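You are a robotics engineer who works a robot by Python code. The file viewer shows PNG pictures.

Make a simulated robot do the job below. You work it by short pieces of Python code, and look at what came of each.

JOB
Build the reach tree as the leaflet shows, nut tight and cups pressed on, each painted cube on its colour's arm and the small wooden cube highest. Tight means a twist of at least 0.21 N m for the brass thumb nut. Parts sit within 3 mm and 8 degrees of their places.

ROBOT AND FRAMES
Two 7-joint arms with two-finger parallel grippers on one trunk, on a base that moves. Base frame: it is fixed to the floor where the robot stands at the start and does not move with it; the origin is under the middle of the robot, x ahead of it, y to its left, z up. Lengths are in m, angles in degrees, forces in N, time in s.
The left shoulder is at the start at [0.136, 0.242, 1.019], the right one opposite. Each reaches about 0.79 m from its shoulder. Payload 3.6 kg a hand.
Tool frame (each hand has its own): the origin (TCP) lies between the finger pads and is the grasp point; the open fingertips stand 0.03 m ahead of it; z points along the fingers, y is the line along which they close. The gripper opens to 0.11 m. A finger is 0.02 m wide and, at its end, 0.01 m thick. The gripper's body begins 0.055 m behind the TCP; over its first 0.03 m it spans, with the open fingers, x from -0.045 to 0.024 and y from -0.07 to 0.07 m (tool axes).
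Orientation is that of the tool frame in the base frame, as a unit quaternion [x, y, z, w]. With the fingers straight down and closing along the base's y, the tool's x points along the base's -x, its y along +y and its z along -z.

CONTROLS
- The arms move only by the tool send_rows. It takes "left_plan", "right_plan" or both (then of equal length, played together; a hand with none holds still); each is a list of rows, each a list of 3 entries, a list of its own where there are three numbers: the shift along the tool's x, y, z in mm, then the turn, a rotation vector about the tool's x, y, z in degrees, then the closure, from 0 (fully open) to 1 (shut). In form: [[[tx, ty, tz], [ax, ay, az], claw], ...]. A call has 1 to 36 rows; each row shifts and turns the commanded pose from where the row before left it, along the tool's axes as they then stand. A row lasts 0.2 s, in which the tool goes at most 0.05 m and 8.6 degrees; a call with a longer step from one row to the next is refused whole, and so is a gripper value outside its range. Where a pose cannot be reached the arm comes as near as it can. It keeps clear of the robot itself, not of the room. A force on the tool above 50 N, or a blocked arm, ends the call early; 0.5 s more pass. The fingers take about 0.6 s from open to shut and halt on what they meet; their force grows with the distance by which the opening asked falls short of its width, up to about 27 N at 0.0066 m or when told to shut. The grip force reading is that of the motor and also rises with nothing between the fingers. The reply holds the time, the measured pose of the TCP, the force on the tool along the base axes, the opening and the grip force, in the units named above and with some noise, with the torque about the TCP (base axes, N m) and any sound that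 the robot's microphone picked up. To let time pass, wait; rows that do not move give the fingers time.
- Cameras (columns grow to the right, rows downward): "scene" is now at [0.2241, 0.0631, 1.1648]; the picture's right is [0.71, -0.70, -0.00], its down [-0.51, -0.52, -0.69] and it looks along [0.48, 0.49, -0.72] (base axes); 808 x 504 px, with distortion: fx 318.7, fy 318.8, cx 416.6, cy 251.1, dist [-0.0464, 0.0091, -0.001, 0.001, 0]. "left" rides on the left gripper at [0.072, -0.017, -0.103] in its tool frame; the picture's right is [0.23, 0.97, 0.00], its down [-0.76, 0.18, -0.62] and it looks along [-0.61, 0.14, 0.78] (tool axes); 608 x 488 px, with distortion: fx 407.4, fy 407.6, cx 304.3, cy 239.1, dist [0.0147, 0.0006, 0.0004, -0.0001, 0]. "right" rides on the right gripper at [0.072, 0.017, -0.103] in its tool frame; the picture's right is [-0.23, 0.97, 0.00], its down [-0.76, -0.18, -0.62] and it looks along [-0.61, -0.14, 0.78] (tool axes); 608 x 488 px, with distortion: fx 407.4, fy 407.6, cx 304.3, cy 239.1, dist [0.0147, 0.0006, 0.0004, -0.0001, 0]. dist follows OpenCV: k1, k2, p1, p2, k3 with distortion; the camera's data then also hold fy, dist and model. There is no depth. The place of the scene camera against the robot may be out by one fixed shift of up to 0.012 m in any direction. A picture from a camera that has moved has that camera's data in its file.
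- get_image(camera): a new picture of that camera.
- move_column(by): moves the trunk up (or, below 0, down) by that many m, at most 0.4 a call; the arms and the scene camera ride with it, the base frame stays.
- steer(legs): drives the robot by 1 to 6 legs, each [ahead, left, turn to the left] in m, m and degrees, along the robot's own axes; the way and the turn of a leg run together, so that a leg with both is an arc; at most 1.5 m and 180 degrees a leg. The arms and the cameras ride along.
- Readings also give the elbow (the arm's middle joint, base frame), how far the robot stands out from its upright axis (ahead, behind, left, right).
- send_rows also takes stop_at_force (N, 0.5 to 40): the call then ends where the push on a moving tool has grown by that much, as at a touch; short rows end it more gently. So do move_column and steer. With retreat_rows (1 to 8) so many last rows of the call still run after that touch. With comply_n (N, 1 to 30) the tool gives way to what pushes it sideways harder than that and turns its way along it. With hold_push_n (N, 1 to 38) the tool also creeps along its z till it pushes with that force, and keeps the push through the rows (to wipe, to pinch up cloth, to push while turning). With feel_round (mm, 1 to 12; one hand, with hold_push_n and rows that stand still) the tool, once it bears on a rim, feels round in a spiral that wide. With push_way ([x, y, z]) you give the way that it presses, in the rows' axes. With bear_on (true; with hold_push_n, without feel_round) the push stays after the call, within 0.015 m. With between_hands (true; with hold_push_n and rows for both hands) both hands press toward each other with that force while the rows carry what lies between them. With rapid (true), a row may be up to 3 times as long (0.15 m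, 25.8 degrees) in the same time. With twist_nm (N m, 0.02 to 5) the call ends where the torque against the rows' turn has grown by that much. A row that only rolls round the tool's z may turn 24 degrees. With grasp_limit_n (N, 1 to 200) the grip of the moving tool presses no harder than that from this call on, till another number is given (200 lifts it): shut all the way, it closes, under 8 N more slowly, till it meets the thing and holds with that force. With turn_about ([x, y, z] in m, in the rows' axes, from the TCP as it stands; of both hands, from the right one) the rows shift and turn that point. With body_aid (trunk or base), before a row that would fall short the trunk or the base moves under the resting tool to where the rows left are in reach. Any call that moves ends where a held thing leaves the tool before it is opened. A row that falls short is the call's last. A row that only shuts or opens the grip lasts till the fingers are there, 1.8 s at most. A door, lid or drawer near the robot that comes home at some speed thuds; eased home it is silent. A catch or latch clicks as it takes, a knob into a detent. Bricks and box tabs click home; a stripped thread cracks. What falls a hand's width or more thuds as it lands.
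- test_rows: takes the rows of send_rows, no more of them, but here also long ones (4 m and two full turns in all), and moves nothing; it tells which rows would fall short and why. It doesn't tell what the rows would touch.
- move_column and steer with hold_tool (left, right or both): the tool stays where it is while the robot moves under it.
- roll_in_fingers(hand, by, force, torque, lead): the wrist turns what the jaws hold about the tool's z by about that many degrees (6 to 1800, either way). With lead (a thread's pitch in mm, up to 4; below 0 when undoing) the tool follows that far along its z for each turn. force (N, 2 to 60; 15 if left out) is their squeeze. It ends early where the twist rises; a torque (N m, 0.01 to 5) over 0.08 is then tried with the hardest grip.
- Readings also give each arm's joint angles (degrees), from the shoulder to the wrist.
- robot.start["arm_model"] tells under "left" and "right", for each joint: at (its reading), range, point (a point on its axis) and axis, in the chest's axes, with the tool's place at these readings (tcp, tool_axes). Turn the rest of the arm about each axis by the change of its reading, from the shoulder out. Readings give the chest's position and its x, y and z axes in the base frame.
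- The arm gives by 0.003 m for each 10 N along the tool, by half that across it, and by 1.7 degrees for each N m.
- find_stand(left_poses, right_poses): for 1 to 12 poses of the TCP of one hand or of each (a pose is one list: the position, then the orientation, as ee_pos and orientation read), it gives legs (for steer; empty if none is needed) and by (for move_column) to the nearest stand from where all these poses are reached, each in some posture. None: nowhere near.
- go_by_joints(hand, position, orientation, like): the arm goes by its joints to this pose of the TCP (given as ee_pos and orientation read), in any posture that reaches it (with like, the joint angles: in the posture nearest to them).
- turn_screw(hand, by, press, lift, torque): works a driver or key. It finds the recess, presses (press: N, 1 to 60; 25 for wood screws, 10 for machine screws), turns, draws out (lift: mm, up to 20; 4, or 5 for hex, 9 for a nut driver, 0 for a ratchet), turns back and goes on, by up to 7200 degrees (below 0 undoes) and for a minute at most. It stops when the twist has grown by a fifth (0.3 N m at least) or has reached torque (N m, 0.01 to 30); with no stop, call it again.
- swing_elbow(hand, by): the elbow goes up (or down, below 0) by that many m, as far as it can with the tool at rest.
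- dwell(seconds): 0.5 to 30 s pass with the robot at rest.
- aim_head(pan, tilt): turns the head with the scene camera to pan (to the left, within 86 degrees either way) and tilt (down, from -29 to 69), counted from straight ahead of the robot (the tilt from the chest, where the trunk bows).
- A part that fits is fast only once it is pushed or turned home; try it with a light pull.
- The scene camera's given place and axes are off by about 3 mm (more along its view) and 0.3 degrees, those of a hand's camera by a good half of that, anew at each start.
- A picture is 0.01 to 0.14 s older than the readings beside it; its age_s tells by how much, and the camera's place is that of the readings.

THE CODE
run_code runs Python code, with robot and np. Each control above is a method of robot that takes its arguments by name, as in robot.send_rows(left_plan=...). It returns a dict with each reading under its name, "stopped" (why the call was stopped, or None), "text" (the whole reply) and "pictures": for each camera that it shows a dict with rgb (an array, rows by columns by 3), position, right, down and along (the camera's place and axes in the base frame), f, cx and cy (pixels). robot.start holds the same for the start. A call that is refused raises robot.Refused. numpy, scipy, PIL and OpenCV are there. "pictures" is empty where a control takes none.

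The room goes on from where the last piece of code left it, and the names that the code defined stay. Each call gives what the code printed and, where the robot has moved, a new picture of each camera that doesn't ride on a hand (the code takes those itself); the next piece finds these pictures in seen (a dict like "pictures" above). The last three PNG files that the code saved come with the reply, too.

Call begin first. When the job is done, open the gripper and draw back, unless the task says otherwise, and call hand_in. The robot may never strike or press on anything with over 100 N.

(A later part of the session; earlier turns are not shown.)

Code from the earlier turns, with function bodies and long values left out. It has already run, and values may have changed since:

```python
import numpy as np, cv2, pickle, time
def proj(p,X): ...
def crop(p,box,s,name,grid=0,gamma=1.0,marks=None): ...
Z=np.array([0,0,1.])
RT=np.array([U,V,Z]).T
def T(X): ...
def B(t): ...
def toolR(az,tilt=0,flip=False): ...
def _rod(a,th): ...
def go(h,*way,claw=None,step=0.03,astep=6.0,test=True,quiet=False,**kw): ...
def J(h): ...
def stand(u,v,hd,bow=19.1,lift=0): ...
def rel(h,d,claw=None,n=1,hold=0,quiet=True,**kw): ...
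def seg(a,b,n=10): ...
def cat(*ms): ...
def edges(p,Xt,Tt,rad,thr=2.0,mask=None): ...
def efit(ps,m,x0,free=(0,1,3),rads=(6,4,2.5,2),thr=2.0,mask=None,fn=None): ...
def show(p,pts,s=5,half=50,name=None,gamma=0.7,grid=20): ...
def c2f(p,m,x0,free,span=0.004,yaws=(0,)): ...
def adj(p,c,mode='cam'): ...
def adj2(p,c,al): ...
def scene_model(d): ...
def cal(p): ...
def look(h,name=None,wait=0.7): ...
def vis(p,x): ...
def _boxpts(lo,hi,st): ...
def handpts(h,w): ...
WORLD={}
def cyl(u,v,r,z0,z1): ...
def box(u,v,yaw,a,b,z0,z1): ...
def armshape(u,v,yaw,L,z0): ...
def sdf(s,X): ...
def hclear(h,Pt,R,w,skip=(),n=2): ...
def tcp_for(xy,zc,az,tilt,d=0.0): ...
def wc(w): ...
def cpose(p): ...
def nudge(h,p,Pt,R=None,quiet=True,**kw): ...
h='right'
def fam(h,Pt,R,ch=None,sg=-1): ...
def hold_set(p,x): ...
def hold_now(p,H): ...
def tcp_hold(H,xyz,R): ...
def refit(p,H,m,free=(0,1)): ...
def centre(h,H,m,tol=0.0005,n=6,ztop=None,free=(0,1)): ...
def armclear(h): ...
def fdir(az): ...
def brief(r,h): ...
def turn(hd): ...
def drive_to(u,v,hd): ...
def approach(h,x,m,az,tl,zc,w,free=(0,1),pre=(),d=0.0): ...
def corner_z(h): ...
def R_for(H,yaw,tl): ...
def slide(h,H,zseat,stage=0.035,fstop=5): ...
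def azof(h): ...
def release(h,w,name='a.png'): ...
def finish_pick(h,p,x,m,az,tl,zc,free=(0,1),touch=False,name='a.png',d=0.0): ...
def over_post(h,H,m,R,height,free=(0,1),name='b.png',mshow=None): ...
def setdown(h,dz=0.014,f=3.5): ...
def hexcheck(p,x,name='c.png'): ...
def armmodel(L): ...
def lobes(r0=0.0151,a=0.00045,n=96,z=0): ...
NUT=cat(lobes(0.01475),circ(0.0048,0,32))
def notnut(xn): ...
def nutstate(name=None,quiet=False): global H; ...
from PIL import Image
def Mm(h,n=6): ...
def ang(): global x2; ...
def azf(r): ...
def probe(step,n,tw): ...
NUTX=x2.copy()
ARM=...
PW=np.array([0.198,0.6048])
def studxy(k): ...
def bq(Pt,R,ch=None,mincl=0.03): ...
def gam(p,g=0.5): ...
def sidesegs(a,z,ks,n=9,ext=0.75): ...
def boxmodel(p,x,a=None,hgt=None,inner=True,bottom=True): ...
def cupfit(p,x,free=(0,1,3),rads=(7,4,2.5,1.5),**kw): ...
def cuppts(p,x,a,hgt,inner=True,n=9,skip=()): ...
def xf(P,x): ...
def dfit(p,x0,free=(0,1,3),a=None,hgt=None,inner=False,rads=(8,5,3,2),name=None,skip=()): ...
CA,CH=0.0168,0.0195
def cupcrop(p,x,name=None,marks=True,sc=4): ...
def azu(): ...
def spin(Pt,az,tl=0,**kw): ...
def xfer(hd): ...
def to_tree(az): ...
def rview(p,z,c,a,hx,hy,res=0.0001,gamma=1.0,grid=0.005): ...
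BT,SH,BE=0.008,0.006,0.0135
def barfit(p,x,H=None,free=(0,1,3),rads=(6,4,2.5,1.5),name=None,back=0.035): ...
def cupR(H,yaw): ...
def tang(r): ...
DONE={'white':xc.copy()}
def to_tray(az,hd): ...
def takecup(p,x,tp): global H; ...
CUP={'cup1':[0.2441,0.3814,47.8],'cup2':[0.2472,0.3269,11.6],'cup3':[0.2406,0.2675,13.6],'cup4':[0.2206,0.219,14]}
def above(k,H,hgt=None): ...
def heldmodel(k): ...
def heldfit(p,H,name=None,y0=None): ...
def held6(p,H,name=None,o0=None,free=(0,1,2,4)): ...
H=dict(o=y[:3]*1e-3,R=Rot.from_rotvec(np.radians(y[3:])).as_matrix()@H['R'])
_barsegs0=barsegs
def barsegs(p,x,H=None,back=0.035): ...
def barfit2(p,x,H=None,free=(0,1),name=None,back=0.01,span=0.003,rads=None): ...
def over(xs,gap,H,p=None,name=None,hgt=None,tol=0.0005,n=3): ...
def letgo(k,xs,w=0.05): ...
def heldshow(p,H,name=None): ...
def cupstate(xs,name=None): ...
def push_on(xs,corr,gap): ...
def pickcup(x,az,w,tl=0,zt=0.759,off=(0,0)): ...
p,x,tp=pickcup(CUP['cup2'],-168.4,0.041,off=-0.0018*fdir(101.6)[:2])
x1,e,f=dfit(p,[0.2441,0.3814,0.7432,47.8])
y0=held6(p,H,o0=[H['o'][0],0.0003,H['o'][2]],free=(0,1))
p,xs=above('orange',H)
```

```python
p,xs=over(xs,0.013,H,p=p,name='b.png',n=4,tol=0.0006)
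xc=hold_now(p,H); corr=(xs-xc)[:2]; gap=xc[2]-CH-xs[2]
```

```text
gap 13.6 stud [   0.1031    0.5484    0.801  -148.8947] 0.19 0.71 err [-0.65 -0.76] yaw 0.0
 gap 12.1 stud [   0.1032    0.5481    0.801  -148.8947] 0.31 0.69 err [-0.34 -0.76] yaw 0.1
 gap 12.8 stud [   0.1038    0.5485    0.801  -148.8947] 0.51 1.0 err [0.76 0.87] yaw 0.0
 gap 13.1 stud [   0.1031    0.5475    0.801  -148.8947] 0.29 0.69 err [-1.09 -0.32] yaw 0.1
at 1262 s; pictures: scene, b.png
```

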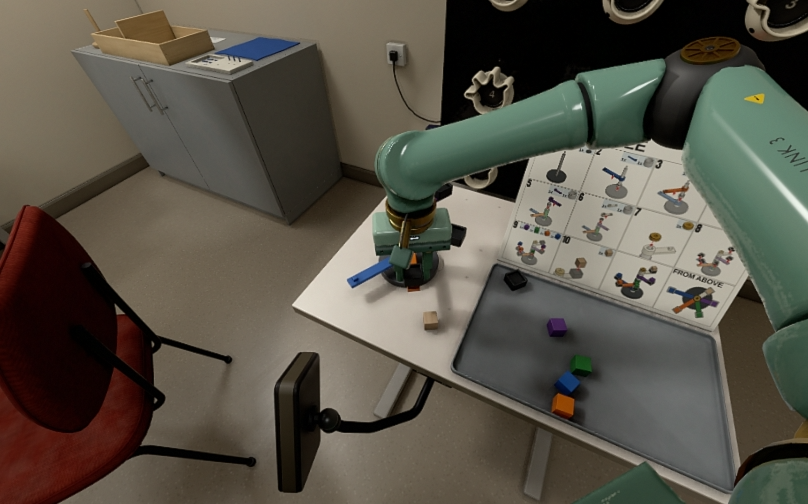

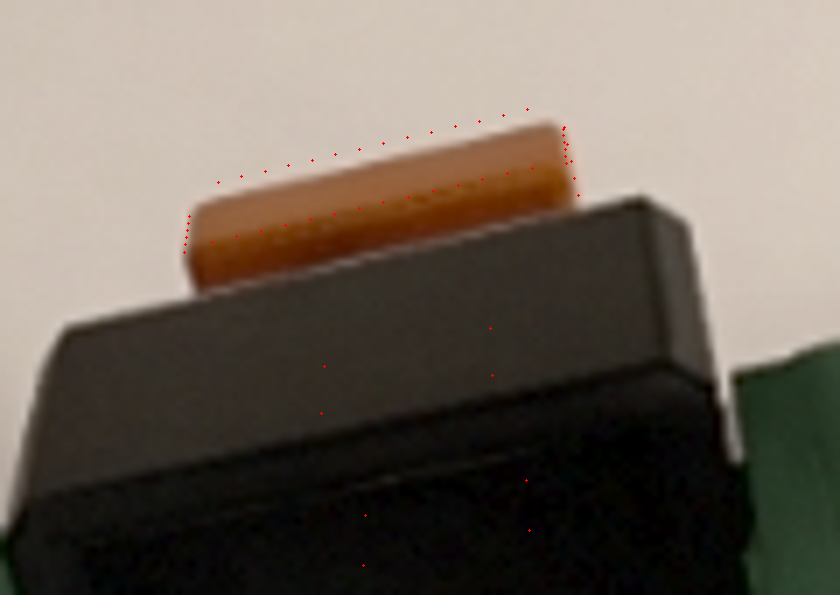

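```python
xq,e,f=efit(p,_barsegs0(p,xs,H,0.01),xs,(0,1),rads=(4,2.5,1.5)); corr=(xq-xc)[:2]; print(xq,e,f,np.round(corr*1e3,2))
if np.linalg.norm(corr)<0.001:
    xs=xq; r,p=push_on(xs,corr*0.8,gap)
```

```text
[   0.104     0.5479    0.801  -148.8947] 0.18975951478703312 1.0 [-0.2   0.05]
right t=1265.6 T=[0.1048 0.5477 0.8365] azf=-149.5 tilt=-0.2 roll=-0.1 F=[-0.9 -2.2  2. ] M=[ 0.04 -0.04 -0.01] w=0.0334 g=27.8 el=[0.18 0.29 1.13] | heard: snap | stopped in row 16 (right hand): the force on the tool changed by as much as was asked
 gap 0.7 (tcp 0.5) F [-0.7 -2.   1.1] M [ 0.02 -0.02  0.  ] err [ 0.52 -0.6 ]
at 1266 s; pictures: scene, a.png
```

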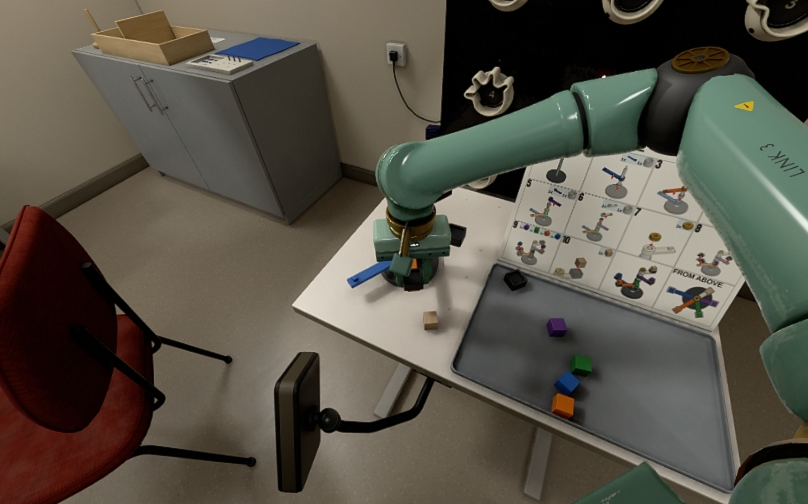

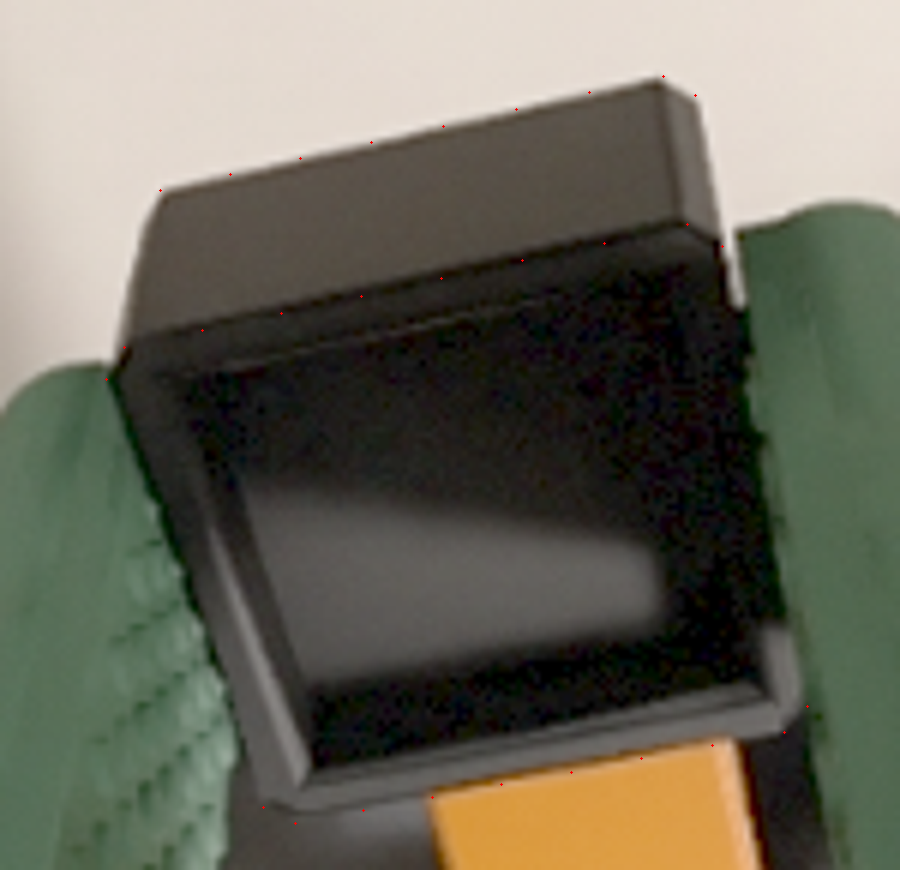

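```python
p=letgo('orange',xs); ARM['orange']=(211.1,0.110,0.793)
to_tray(-132.1,27)
p,x,tp=pickcup([0.2428,0.383,47.9],-132.1,0.042,tl=-12,zt=0.7615,off=0.002*fdir(-132)[:2])
print(armclear(h),corner_z(h))
```

```text
right t=1267.3 T=[0.1042 0.5491 0.8354] azf=-149.5 tilt=-0.2 roll=-0.1 F=[-0.2 -0.4  0.2] M=[ 0.01  0.03 -0.01] w=0.0501 g=0.1 el=[0.18 0.29 1.13]
 cup [   0.1043    0.5492    0.8205 -149.0059] 0.26 0.92
right t=1269.2 T=[0.1035 0.5481 0.8968] azf=-149.5 tilt=-0.2 roll=-0.1 F=[-0.2 -0.6  0.9] M=[ 0.02 -0.03  0.  ] w=0.0501 g=0.1 el=[0.18 0.28 1.17]
right t=1271.4 T=[0.1047 0.5478 1.0302] azf=-149.5 tilt=-0.2 roll=-0.1 F=[-0.1 -0.3 -0.3] M=[-0.   -0.01 -0.02] w=0.0501 g=0.1 el=[0.16 0.26 1.24]
right t=1273.2 T=[0.136  0.5021 1.0291] azf=-113.2 tilt=0.1 roll=-0.1 F=[ 0.3  0.4 -0.3] M=[-0.01  0.03 -0.02] w=0.0501 g=0.0 el=[0.18 0.21 1.21]
drive (array([-0.3547,  0.2786]), 27.1) None [0.556, 0.325, 0.695, 0.5] []
[ 128.8   42.4 -102.6  103.3  145.3 -110.6   73.9] 0.23
right t=1277.1 T=[0.1895 0.3755 0.9204] azf=-131.9 tilt=-11.8 roll=-0.0 F=[-0.3  0.3  0. ] M=[-0.01 -0.03 -0.01] w=0.0424 g=0.2 el=[0.15 0.06 1.14]
right t=1278.3 T=[0.2368 0.3799 0.8175] azf=-131.9 tilt=-11.9 roll=0.0 F=[-0.1 -0.4 -0.5] M=[-0.04 -0.02 -0.01] w=0.0424 g=0.1 el=[0.16 0.08 1.07]
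[  97.4   39.  -100.3   95.1   99.2  -79.4   61.3] 0.09
 fit [ 0.2423  0.384   0.7432 48.4983] 0.56 0.81
 fit [ 0.2431  0.3822  0.7432 48.0098] 0.36 0.8 [ 1.7  1.  18.9]
0.081 0.7522054876060176
at 1281 s; pictures: scene, b.png, a.png
```

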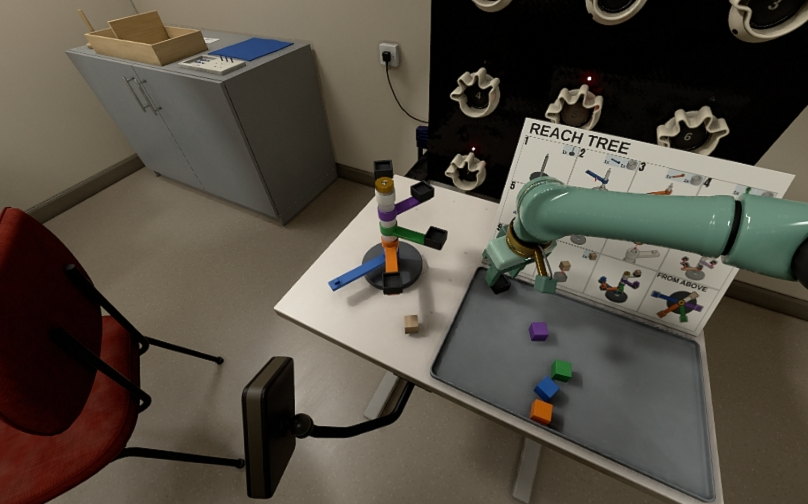

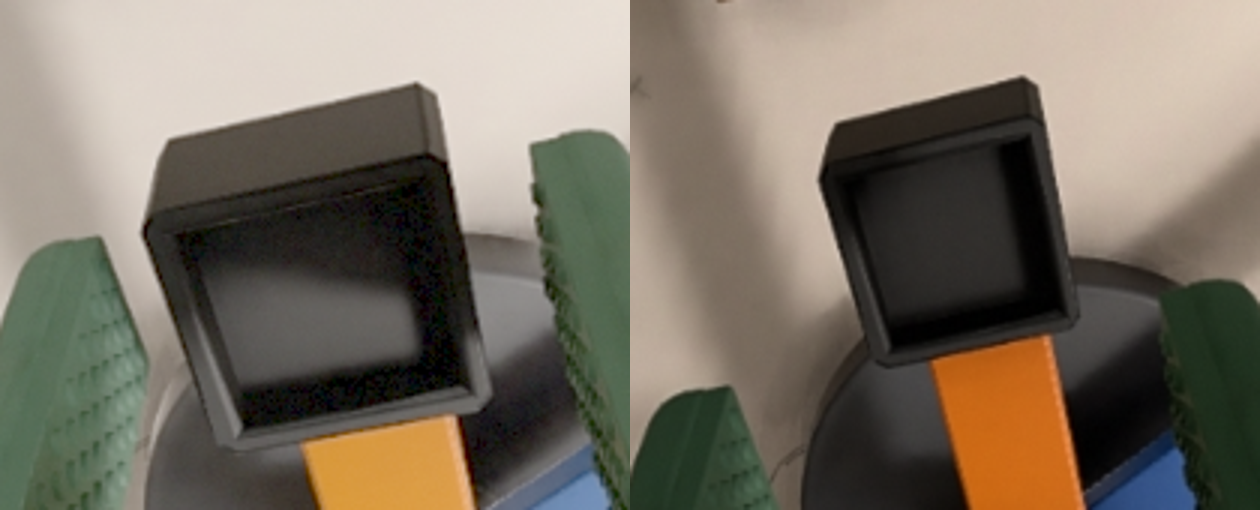

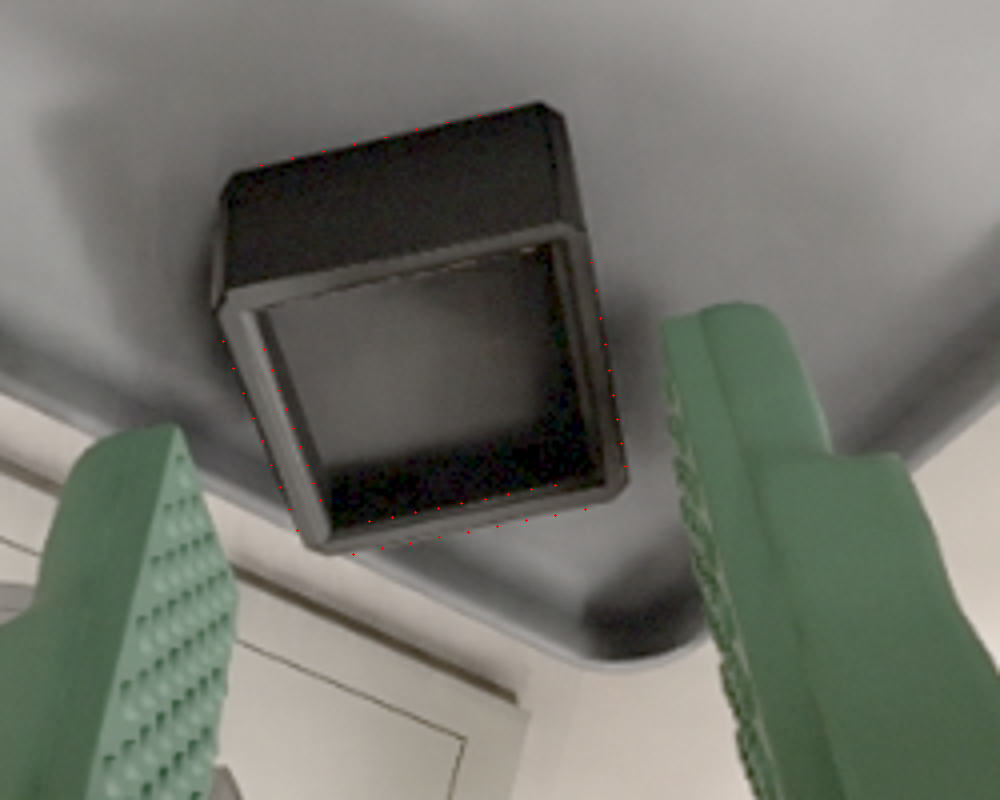

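```python
takecup(p,x,tp); WORLD.pop('cup1',None)
p=look(h,wait=0); heldshow(p,H,'c.png')
a,L,z=ARM['blue']; s=studxy('blue')
for aa in (152,242):
    R=cupR(H,aa); 
    for zz in (0.0,0.06,0.2):
        Pt=tcp_hold(H,[*s,z+BT+CH+zz],R); print(aa,np.round(Pt,3),bq(Pt,R,stand(-0.358,0.28,45.7,13.1,0.074)),bq(Pt,R,stand(-0.358,0.28,55,13.1,0.074)),hclear(h,Pt,R,0.034,skip=('tblue',)))
```

```text
right t=1282.6 T=[0.2377 0.3776 0.7623] azf=-131.9 tilt=-11.9 roll=0.0 F=[-0.7  0.4 -0.4] M=[-0.   -0.01  0.  ] w=0.0421 g=0.0 el=[0.15 0.08 1.04]
 fit [ 0.2429  0.3829  0.7432 48.0205] 0.51 0.8 [ 0.1 -0.1  1.4]
right t=1284.2 T=[0.2373 0.3773 0.7623] azf=-131.9 tilt=-11.9 roll=-0.1 F=[ 0.2 -0.1  1.1] M=[ 0.01 -0.03  0.02] w=0.0332 g=27.5 el=[0.15 0.08 1.04]
 held [ 0.2425  0.3827  0.7432 47.8809] 0.41 0.81 [-0.0033  0.0003  0.0201]
 lifted [0.03 0.08 0.   0.3 ] 0.62 0.87
152 [0.081 0.667 0.802] ([111, -4, -132, 64, 132, -77, 156], 15) ([116, 10, -136, 80, 126, -72, 163], 9) [(66.2, 'fing', 'base'), (76.9, 'fing', 'torange')]
152 [0.081 0.667 0.862] ([120, -3, -132, 68, 139, -80, 156], 15) ([125, 11, -136, 83, 134, -75, 162], 10) [(83.3, 'body', 'twhite'), (84.5, 'fing', 'torange')]
152 [0.081 0.667 1.002] ([132, 0, -123, 67, 151, -99, 159], 13) ([105, 22, -77, 82, 143, -149, -158], 14) [(111.5, 'fing', 'twhite'), (119.0, 'fing', 'post')]
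242 [0.084 0.657 0.802] ([88, 18, -90, 83, 94, -91, 78], 41) ([90, 34, -94, 95, 93, -87, 84], 49) [(43.4, 'body', 'tpurple'), (43.5, 'body', 'twhite')]
242 [0.084 0.657 0.862] ([96, 19, -90, 87, 102, -95, 81], 42) ([103, 34, -101, 99, 103, -87, 86], 45) [(43.3, 'body', 'twhite'), (47.7, 'body', 'stack')]
242 [0.084 0.657 1.002] ([109, 19, -84, 86, 122, -111, 86], 42) ([108, 34, -82, 98, 123, -115, 94], 41) [(92.5, 'fing', 'twhite'), (99.4, 'fing', 'post')]
at 1288 s; pictures: scene, a.png, c.png
```

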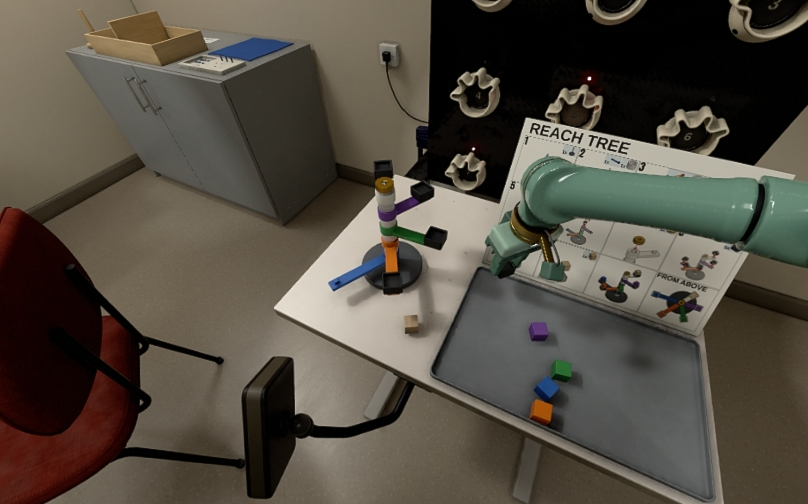

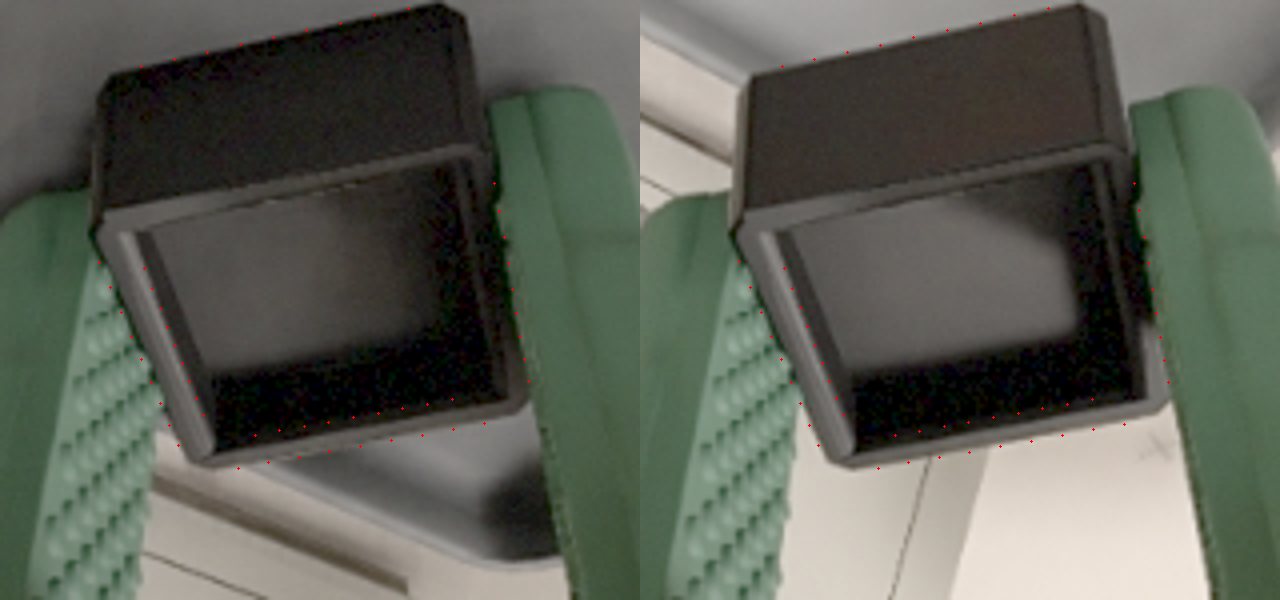

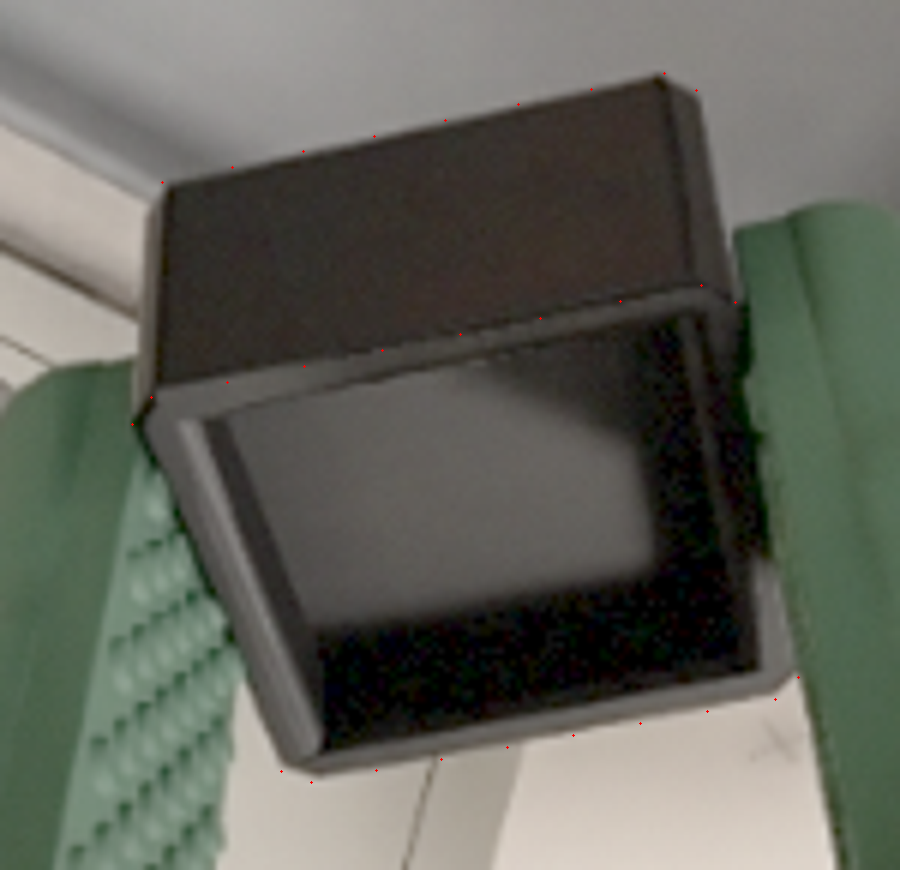

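```python
def vis(p,Pw,H,mg):
    if H is None: return np.ones(len(Pw),bool)
    xc=hold_now(p,H); cam=T(p['position']); Rt=RT.T@cpose(p)[1]; d=Rt[:,0].copy(); d[2]=0; d/=np.linalg.norm(d)
    t=(xc[2]-H.get('hgt',CH)-cam[2])/(Pw[:,2]-cam[2]); I=cam+t[:,None]*(Pw-cam)
    return (I-xc[:3])@d>H.get('a',CA)+mg
def barsegs(p,x,H=None,back=0.035,top=False):
    c=_rod(Z,-np.radians(x[3]))@(T(p['position'])-np.array(x[:3])); S=[]
    for s in (1,-1):
        zz=-BT if s*c[1]>0.011 else 0
        S.append((np.array([-back,s*0.0108,zz]),np.array([BE-0.0015,s*0.0108,zz]),int((back+BE)/0.001)))
        if c[0]>BE+0.02: S.append((np.array([BE-0.0008,s*0.0108,-0.001]),np.array([BE-0.0008,s*0.0108,-BT+0.002]),6))
    S.append((np.array([BE,-0.009,-BT]),np.array([BE,0.009,-BT]),14)); out=[]
    for a,b,n in S:
        P=np.linspace(a,b,n); ok=vis(p,xf(P,x),H,0.0008)
        if ok.sum()>=2: out.append(seg(P[ok][0],P[ok][-1],int(ok.sum())))
    return cat(*out)
to_tree(-170)
a,L,z=ARM['blue']; s=studxy('blue'); R=cupR(H,a)
Pt=tcp_hold(H,[*(s-0.008*fdir(a)[:2]),z+BT+0.04+CH],R)
go(h,([0.07,0.60,1.02],toolR(-185,-6,True)),([Pt[0]-0.005,Pt[1],0.96],R)); print(J(h),armclear(h))
go(h,(Pt,R)); print(J(h),armclear(h))
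p=look(h); xs,e,f=barfit(p,[*s,z+BT,a],H,rads=(12,7,4,2,1.5),name='b.png'); print(' stud',xs,e,f,'dir',np.degrees(np.arctan2(*(xs[:2]-PW)[::-1])),'L',np.linalg.norm(xs[:2]-PW))
heldshow(p,H,'a.png')
```

```text
right t=1289.1 T=[0.1903 0.376  0.8998] azf=-131.8 tilt=-0.4 roll=-0.0 F=[-0.1 -0.2 -0.6] M=[-0.01 -0.02  0.02] w=0.0332 g=26.7 el=[0.15 0.09 1.13]
right t=1291.5 T=[0.185  0.3295 1.0293] azf=171.7 tilt=0.2 roll=0.1 F=[-0.   0.2 -0.6] M=[-0.01  0.03  0.01] w=0.0332 g=27.6 el=[0.12 0.05 1.23]
drive (array([-0.3534,  0.2797]), 45.8) None [0.559, 0.321, 0.694, 0.5] []
(array([-0.3534,  0.2798]), 45.7) [ 136.3   40.8 -113.2  102.6  145.7 -101.9  122.8] 0.236
right t=1296.4 T=[0.0842 0.6644 0.9604] azf=151.9 tilt=-12.3 roll=-0.1 F=[ 0.3 -0.9 -0.4] M=[ 0.04 -0.01  0.  ] w=0.0332 g=26.5 el=[0.08 0.4  1.22]
[ 128.2    0.2 -124.2   69.   146.4  -94.5  159. ] 0.24
right t=1297.6 T=[0.0872 0.6621 0.8391] azf=152.1 tilt=-11.8 roll=-0.0 F=[-0.2  0.7  0. ] M=[-0.    0.01  0.  ] w=0.0332 g=26.9 el=[0.08 0.42 1.15]
[ 115.1   -0.8 -127.8   67.8  132.5  -82.1  158. ] 0.145
 stud [  0.0884   0.6656   0.763  150.9948] 0.1 1.0 dir 150.9624723641789 L 0.12530679432207548
at 1298 s; pictures: scene, b.png, a.png
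```

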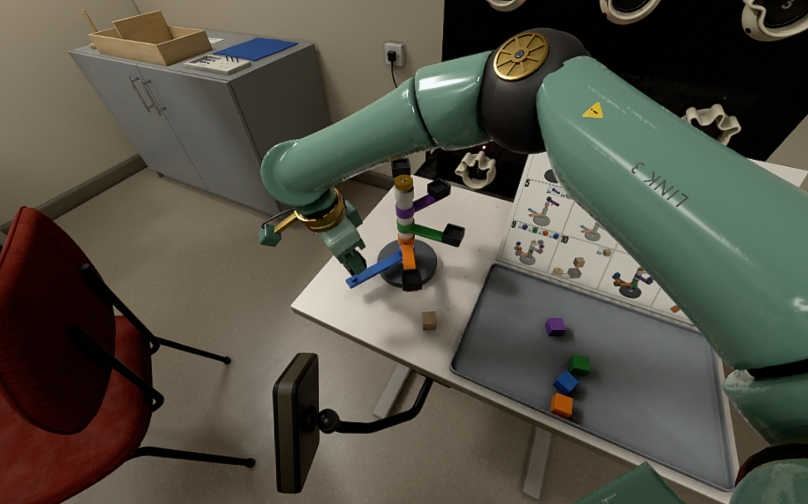

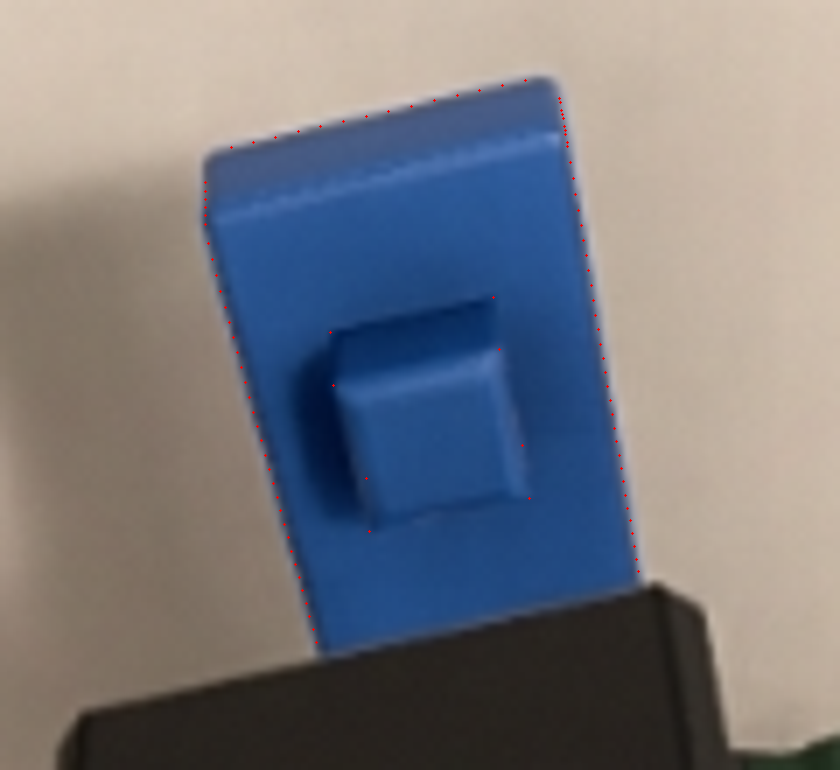

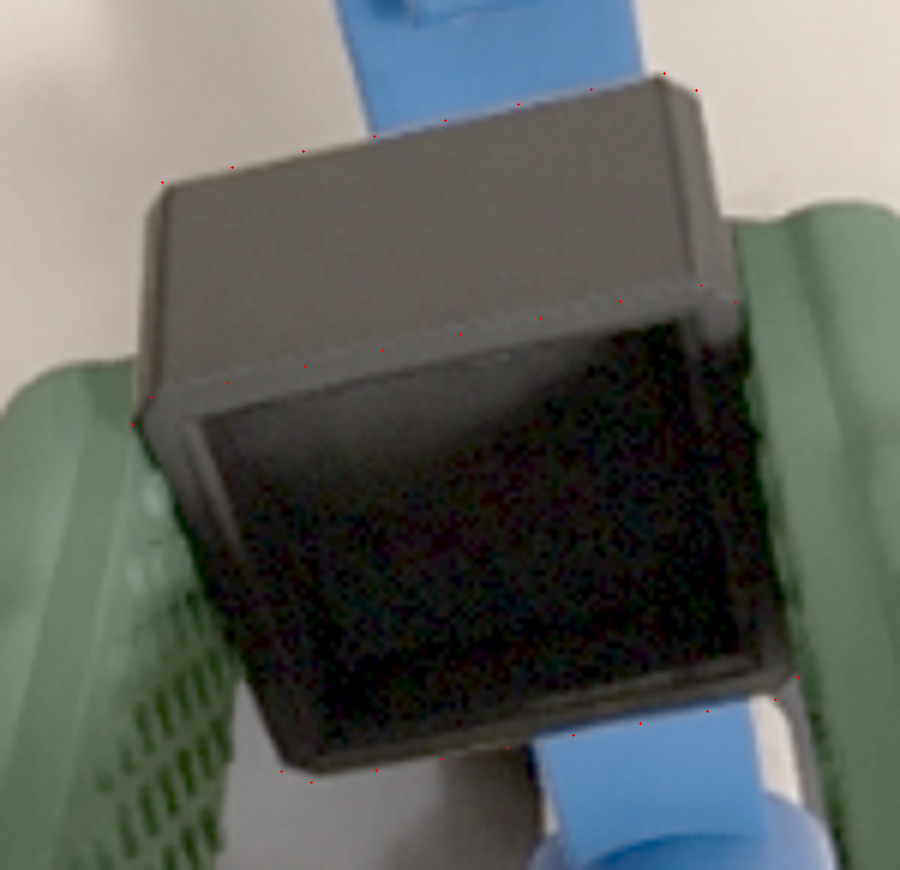

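```python
def barfit2(p,x,H=None,free=(0,1),name=None,back=0.01,span=0):
    return barfit(p,x,H,free,rads=(4,3,2,1.5),name=name,back=back)
p,xs=over(xs,0.012,H,p=p,name='b.png',n=4,tol=0.0007)
xc=hold_now(p,H); corr=(xs-xc)[:2]; gap=xc[2]-CH-xs[2]
if np.linalg.norm(corr)<0.0011: r,p=push_on(xs,corr*0.8,gap)
```

```text
gap 14.1 stud [  0.0894   0.6657   0.763  150.9948] 0.13 1.0 err [ 1.6  -1.03] yaw -0.4
 gap 12.6 stud [  0.0894   0.6657   0.763  150.9948] 0.17 1.0 err [0.48 0.32] yaw 0.0
right t=1304.2 T=[0.0834 0.6687 0.8078] azf=151.1 tilt=-11.8 roll=-0.1 F=[-1.2 -0.3  1.8] M=[-0.04  0.06  0.02] w=0.0332 g=26.5 el=[0.07 0.43 1.13] | stopped in row 10 (right hand): the force on the tool changed by as much as was asked
 gap 7.4 (tcp 5.2) F [-0.8  0.1  1.4] M [-0.04  0.01  0.02] err [-0.37 -0.83]
at 1305 s; pictures: scene, b.png, a.png
```

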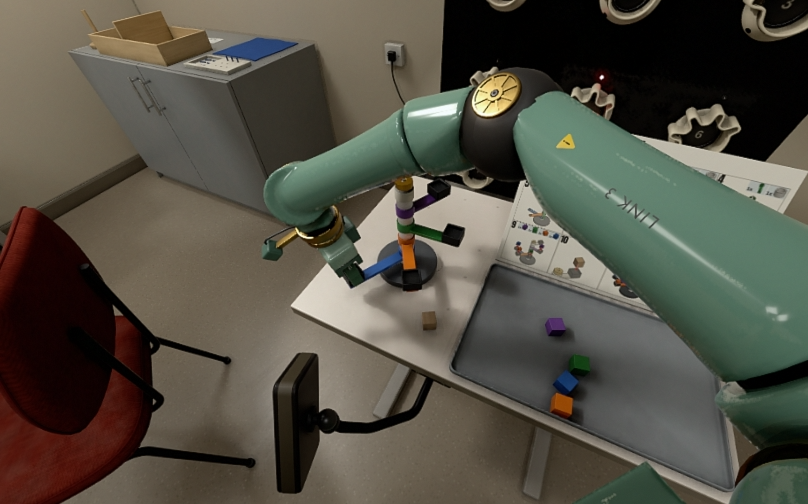

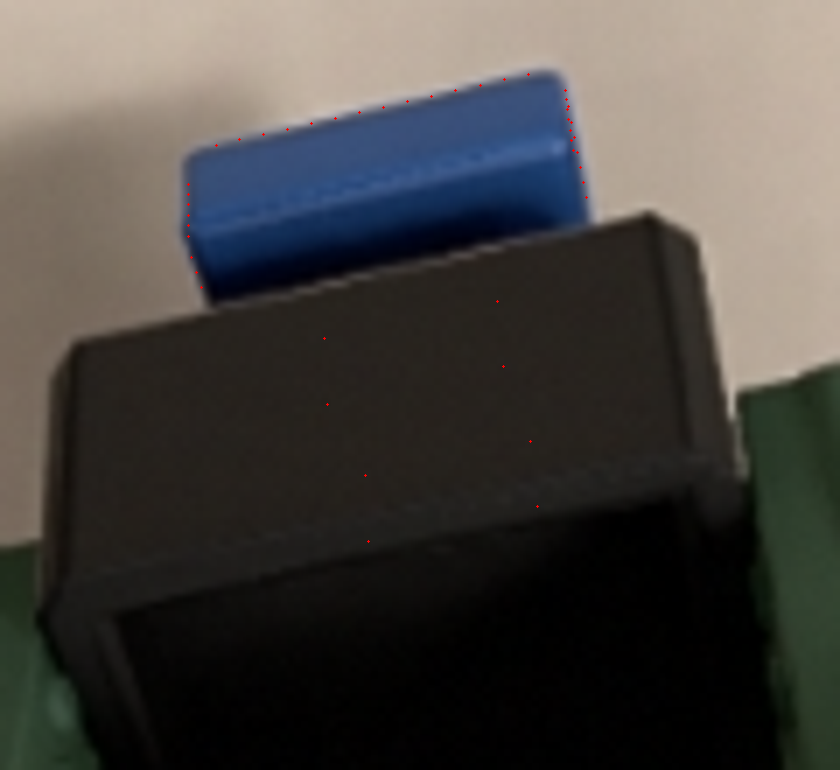

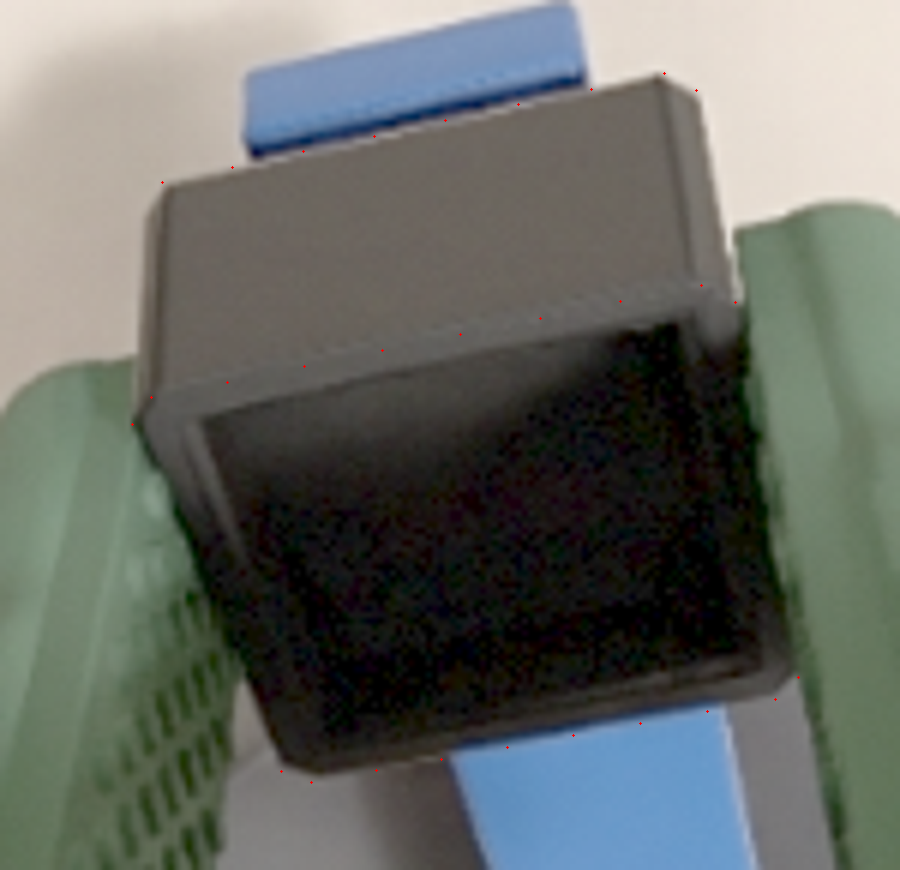

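```python
xc=hold_now(p,H)
for g in (0.005,0.006,0.0074):
    x0=xs.copy(); x0[2]=xc[2]-CH-g
    xq,e,f=barfit(p,x0,H,(0,1),rads=(6,4,2,1.5),back=0.01,name='b.png' if g==0.006 else None); d=(xq-xc)[:2]
    print(g,xq,e,f,'err',np.round(d*1e3,2),'radial/tang',np.round([d@fdir(151)[:2]*1e3,d@fdir(241)[:2]*1e3],2))
```

```text
0.005 [  0.0885   0.6669   0.7654 150.9948] 0.15 1.0 err [-1.27  0.36] radial/tang [1.28 0.3 ]
0.006 [  0.089    0.6665   0.7644 150.9948] 0.2 1.0 err [-0.78 -0.03] radial/tang [0.67 0.4 ]
0.0074 [  0.0897   0.666    0.763  150.9948] 0.18 1.0 err [-0.07 -0.55] radial/tang [-0.2   0.51]
at 1305 s; pictures: b.png
```

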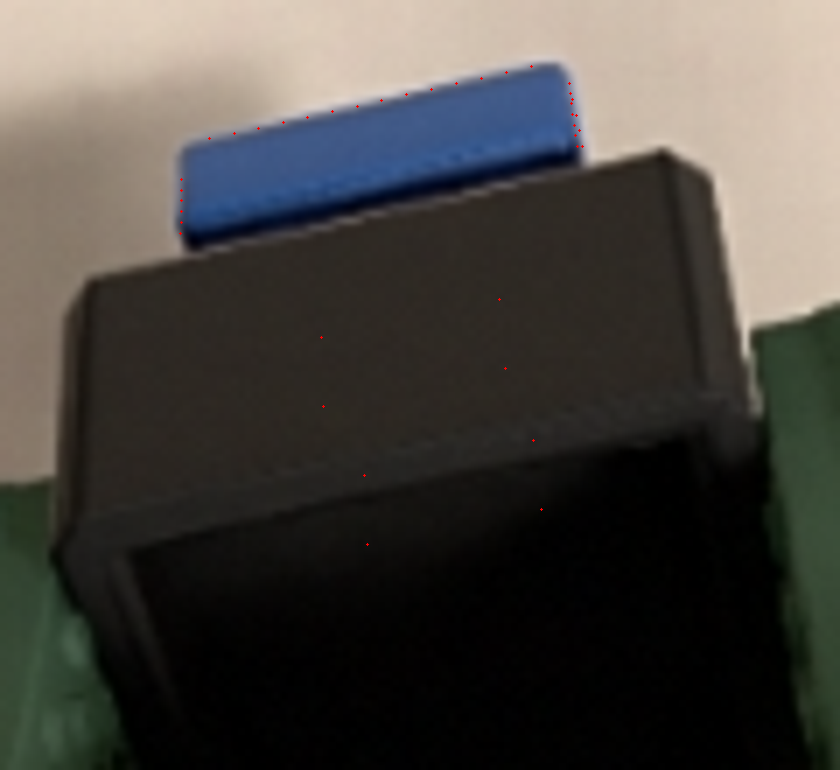

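```python
xs=np.array([0.0888,0.6667,0.7648,151.0])
r=rel(h,[-0.001,0.0002,0.0003],hold=1,quiet=False)
r=rel(h,[0,0,-0.010],n=10,stop_at_force=6,quiet=False)
p=cupstate(xs,'a.png')
```

```text
right t=1305.2 T=[0.0829 0.6688 0.8074] azf=151.1 tilt=-11.9 roll=-0.1 F=[-0.4 -0.1  2. ] M=[-0.02  0.06 -0.01] w=0.0332 g=27.6 el=[0.07 0.43 1.13]
right t=1307.6 T=[0.0824 0.6693 0.8021] azf=151.1 tilt=-11.9 roll=0.1 F=[-2.8  1.6  2.1] M=[0.03 0.01 0.01] w=0.0332 g=27.1 el=[0.08 0.43 1.12] | heard: snap | stopped in row 9 (right hand): the force on the tool changed by as much as was asked
 gap -1.0 (tcp -2.3) F [-1.   2.8  1.6] M [0.02 0.01 0.05] err [0.25 0.32]
at 1308 s; pictures: scene, a.png
```

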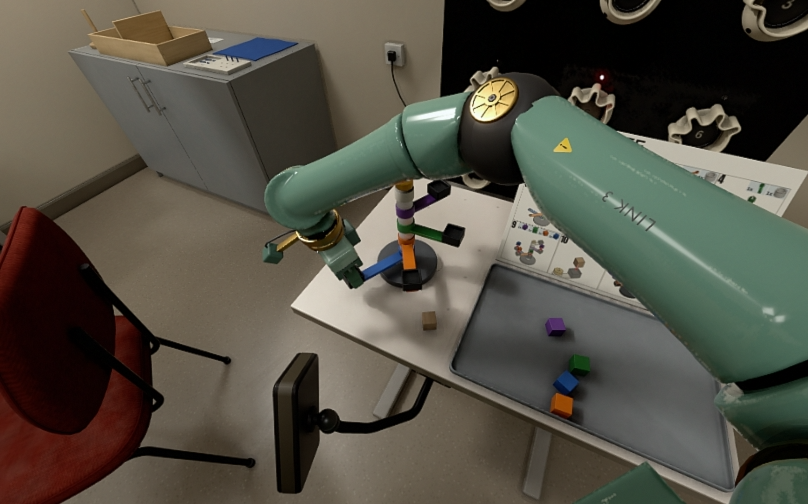

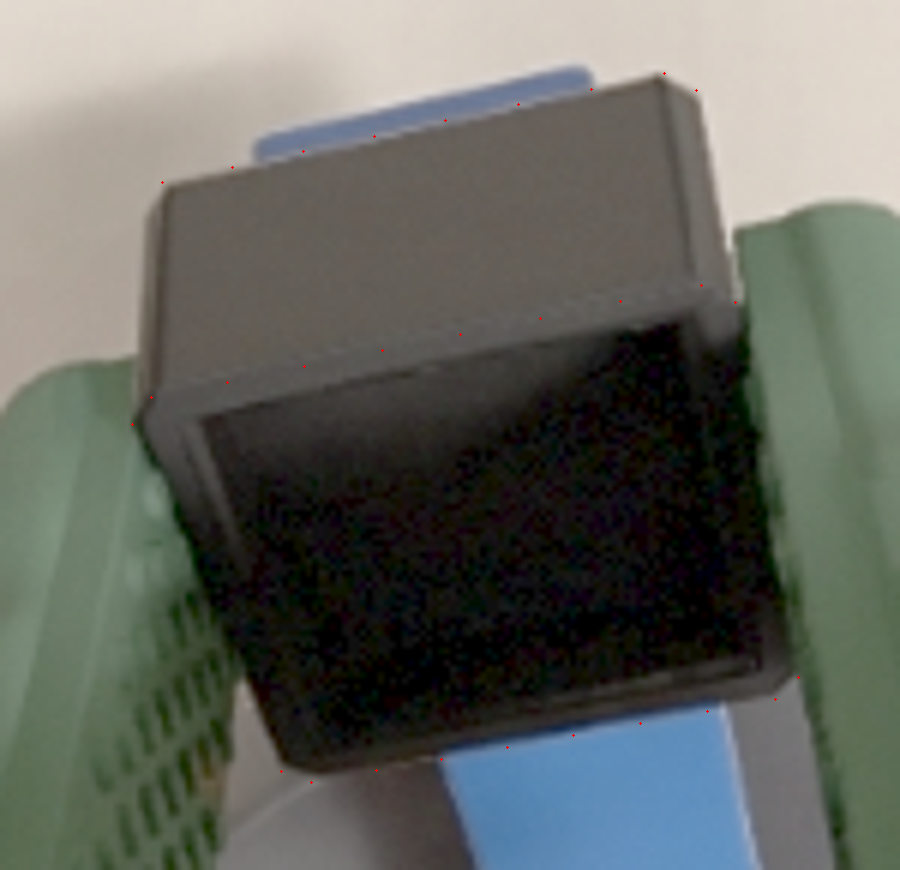

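```python
xs[2]=0.7638
p=letgo('blue',xs); ARM['blue']=(150.8,0.125,0.755)
go(h,([0.075,0.665,0.96],None),([0.09,0.62,1.03],toolR(-180,0,True)),([0.198,0.604,1.02],toolR(-136.5,0,True)))
p=look(h); xn,e,f=efit(p,NUT,NUTX,(0,1,3),rads=(5,3,2)); print('nut',xn,e,f); print(J(h))
Image.fromarray(p['rgb']).save('a.png'); print(DONE)
```

```text
right t=1309.3 T=[0.0821 0.6671 0.801 ] azf=151.1 tilt=-11.9 roll=0.1 F=[-0.   0.7  0.2] M=[-0.02 -0.    0.03] w=0.0502 g=0.1 el=[0.08 0.43 1.12]
 cup [  0.0895   0.6653   0.7833 151.1146] 0.28 0.83
right t=1311.2 T=[0.0836 0.6679 0.8617] azf=151.2 tilt=-11.9 roll=0.1 F=[-0.3 -0.2  0.7] M=[-0.01 -0.02 -0.02] w=0.0502 g=0.1 el=[0.08 0.42 1.16]
right t=1315.9 T=[0.1972 0.6027 1.02  ] azf=-136.8 tilt=-0.1 roll=-0.1 F=[-0.3 -0.6  0.4] M=[-0.04  0.02  0.03] w=0.0502 g=0.0 el=[0.16 0.31 1.18]
nut [   0.1981    0.6052    0.9435 -163.0429] 0.7063718023982195 0.7890625
[ 119.    24.   -98.3   67.2  142.5 -115.3   83.4]
{'white': array([ 0.2536,  0.6387,  0.9345, 31.7791]), 'purple': array([  0.2684,   0.5668,   0.8965, -28.0284]), 'green': array([  0.2008,   0.5103,   0.8585, -87.9565]), 'orange': array([   0.1043,    0.5492,    0.8205, -149.0059]), 'blue': array([  0.0895,   0.6653,   0.7833, 151.1146])}
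at 1317 s; pictures: scene, b.png, a.png
```

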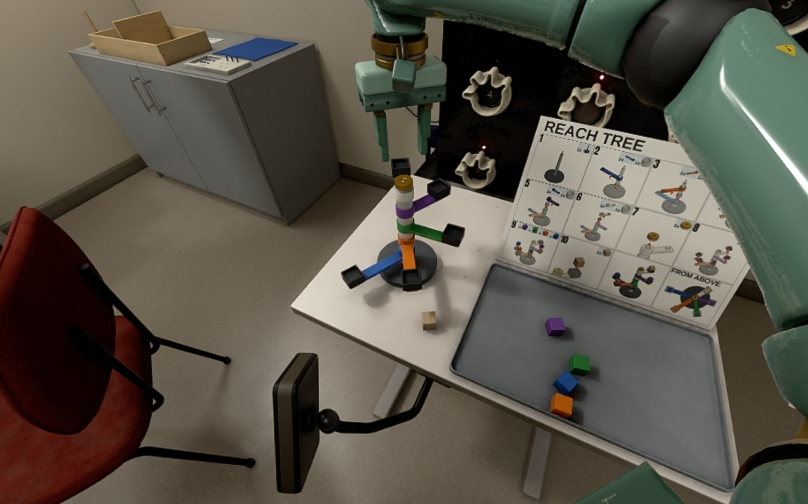

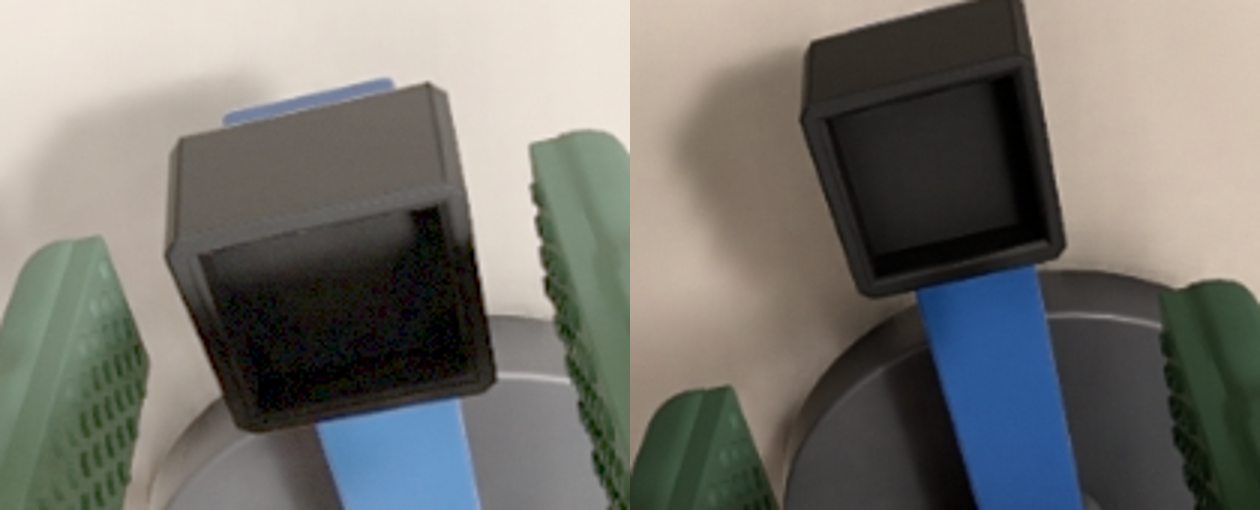

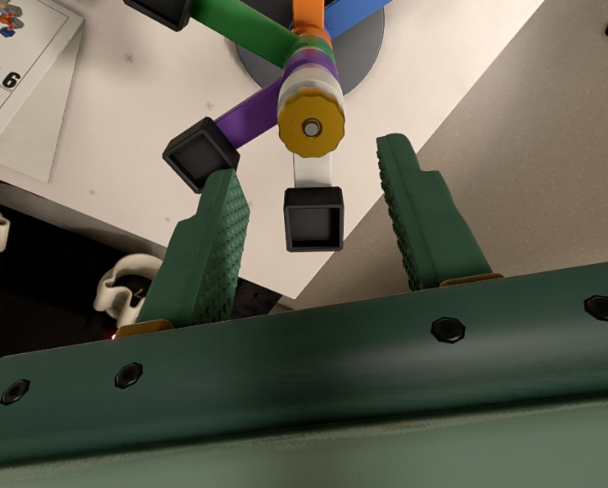

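```python
R=toolR(xn[3]+29.0,0,True); x2=xn.copy()
def nutgoal(x,dz=0): return np.array(x[:3])-(RT.T@R)@np.array([-0.0003,0.0004,0.0168])+[0,0,dz]
nudge(h,p,nutgoal(x2,0.016),R)
p=look(h); x2,e,f=efit(p,NUT,x2,(0,1,3),rads=(6,4,2)); print(x2,e,f)
r=nudge(h,p,nutgoal(x2),R,step=0.003,stop_at_force=4,quiet=False)
for i in range(3):
    p=look(h); x2,e,f=efit(p,NUT,x2,(0,1,3),rads=(6,4,2)); o=hold_set(p,x2)['o']; print(x2,e,f,o)
    if abs(o[0]+0.0003)<0.001 and abs(o[1]-0.0004)<0.0005 and 0.0155<o[2]<0.0185: break
    nudge(h,p,nutgoal(x2),R)
crop(p,(200,60,450,260),4,'a.png')
```

```text
[   0.1971    0.6043    0.9435 -163.1384] 0.6295027943886098 0.78125
right t=1320.5 T=[0.1977 0.6042 0.9587] azf=-133.8 tilt=-0.0 roll=0.0 F=[-1.3  0.2  0.3] M=[ 0.04 -0.03  0.  ] w=0.0502 g=0.0 el=[0.17 0.32 1.15]
[   0.1973    0.6046    0.9435 -163.4714] 0.728266010085289 0.7890625 [-0.0009  0.      0.0167]
at 1321 s; pictures: scene, a.png
```

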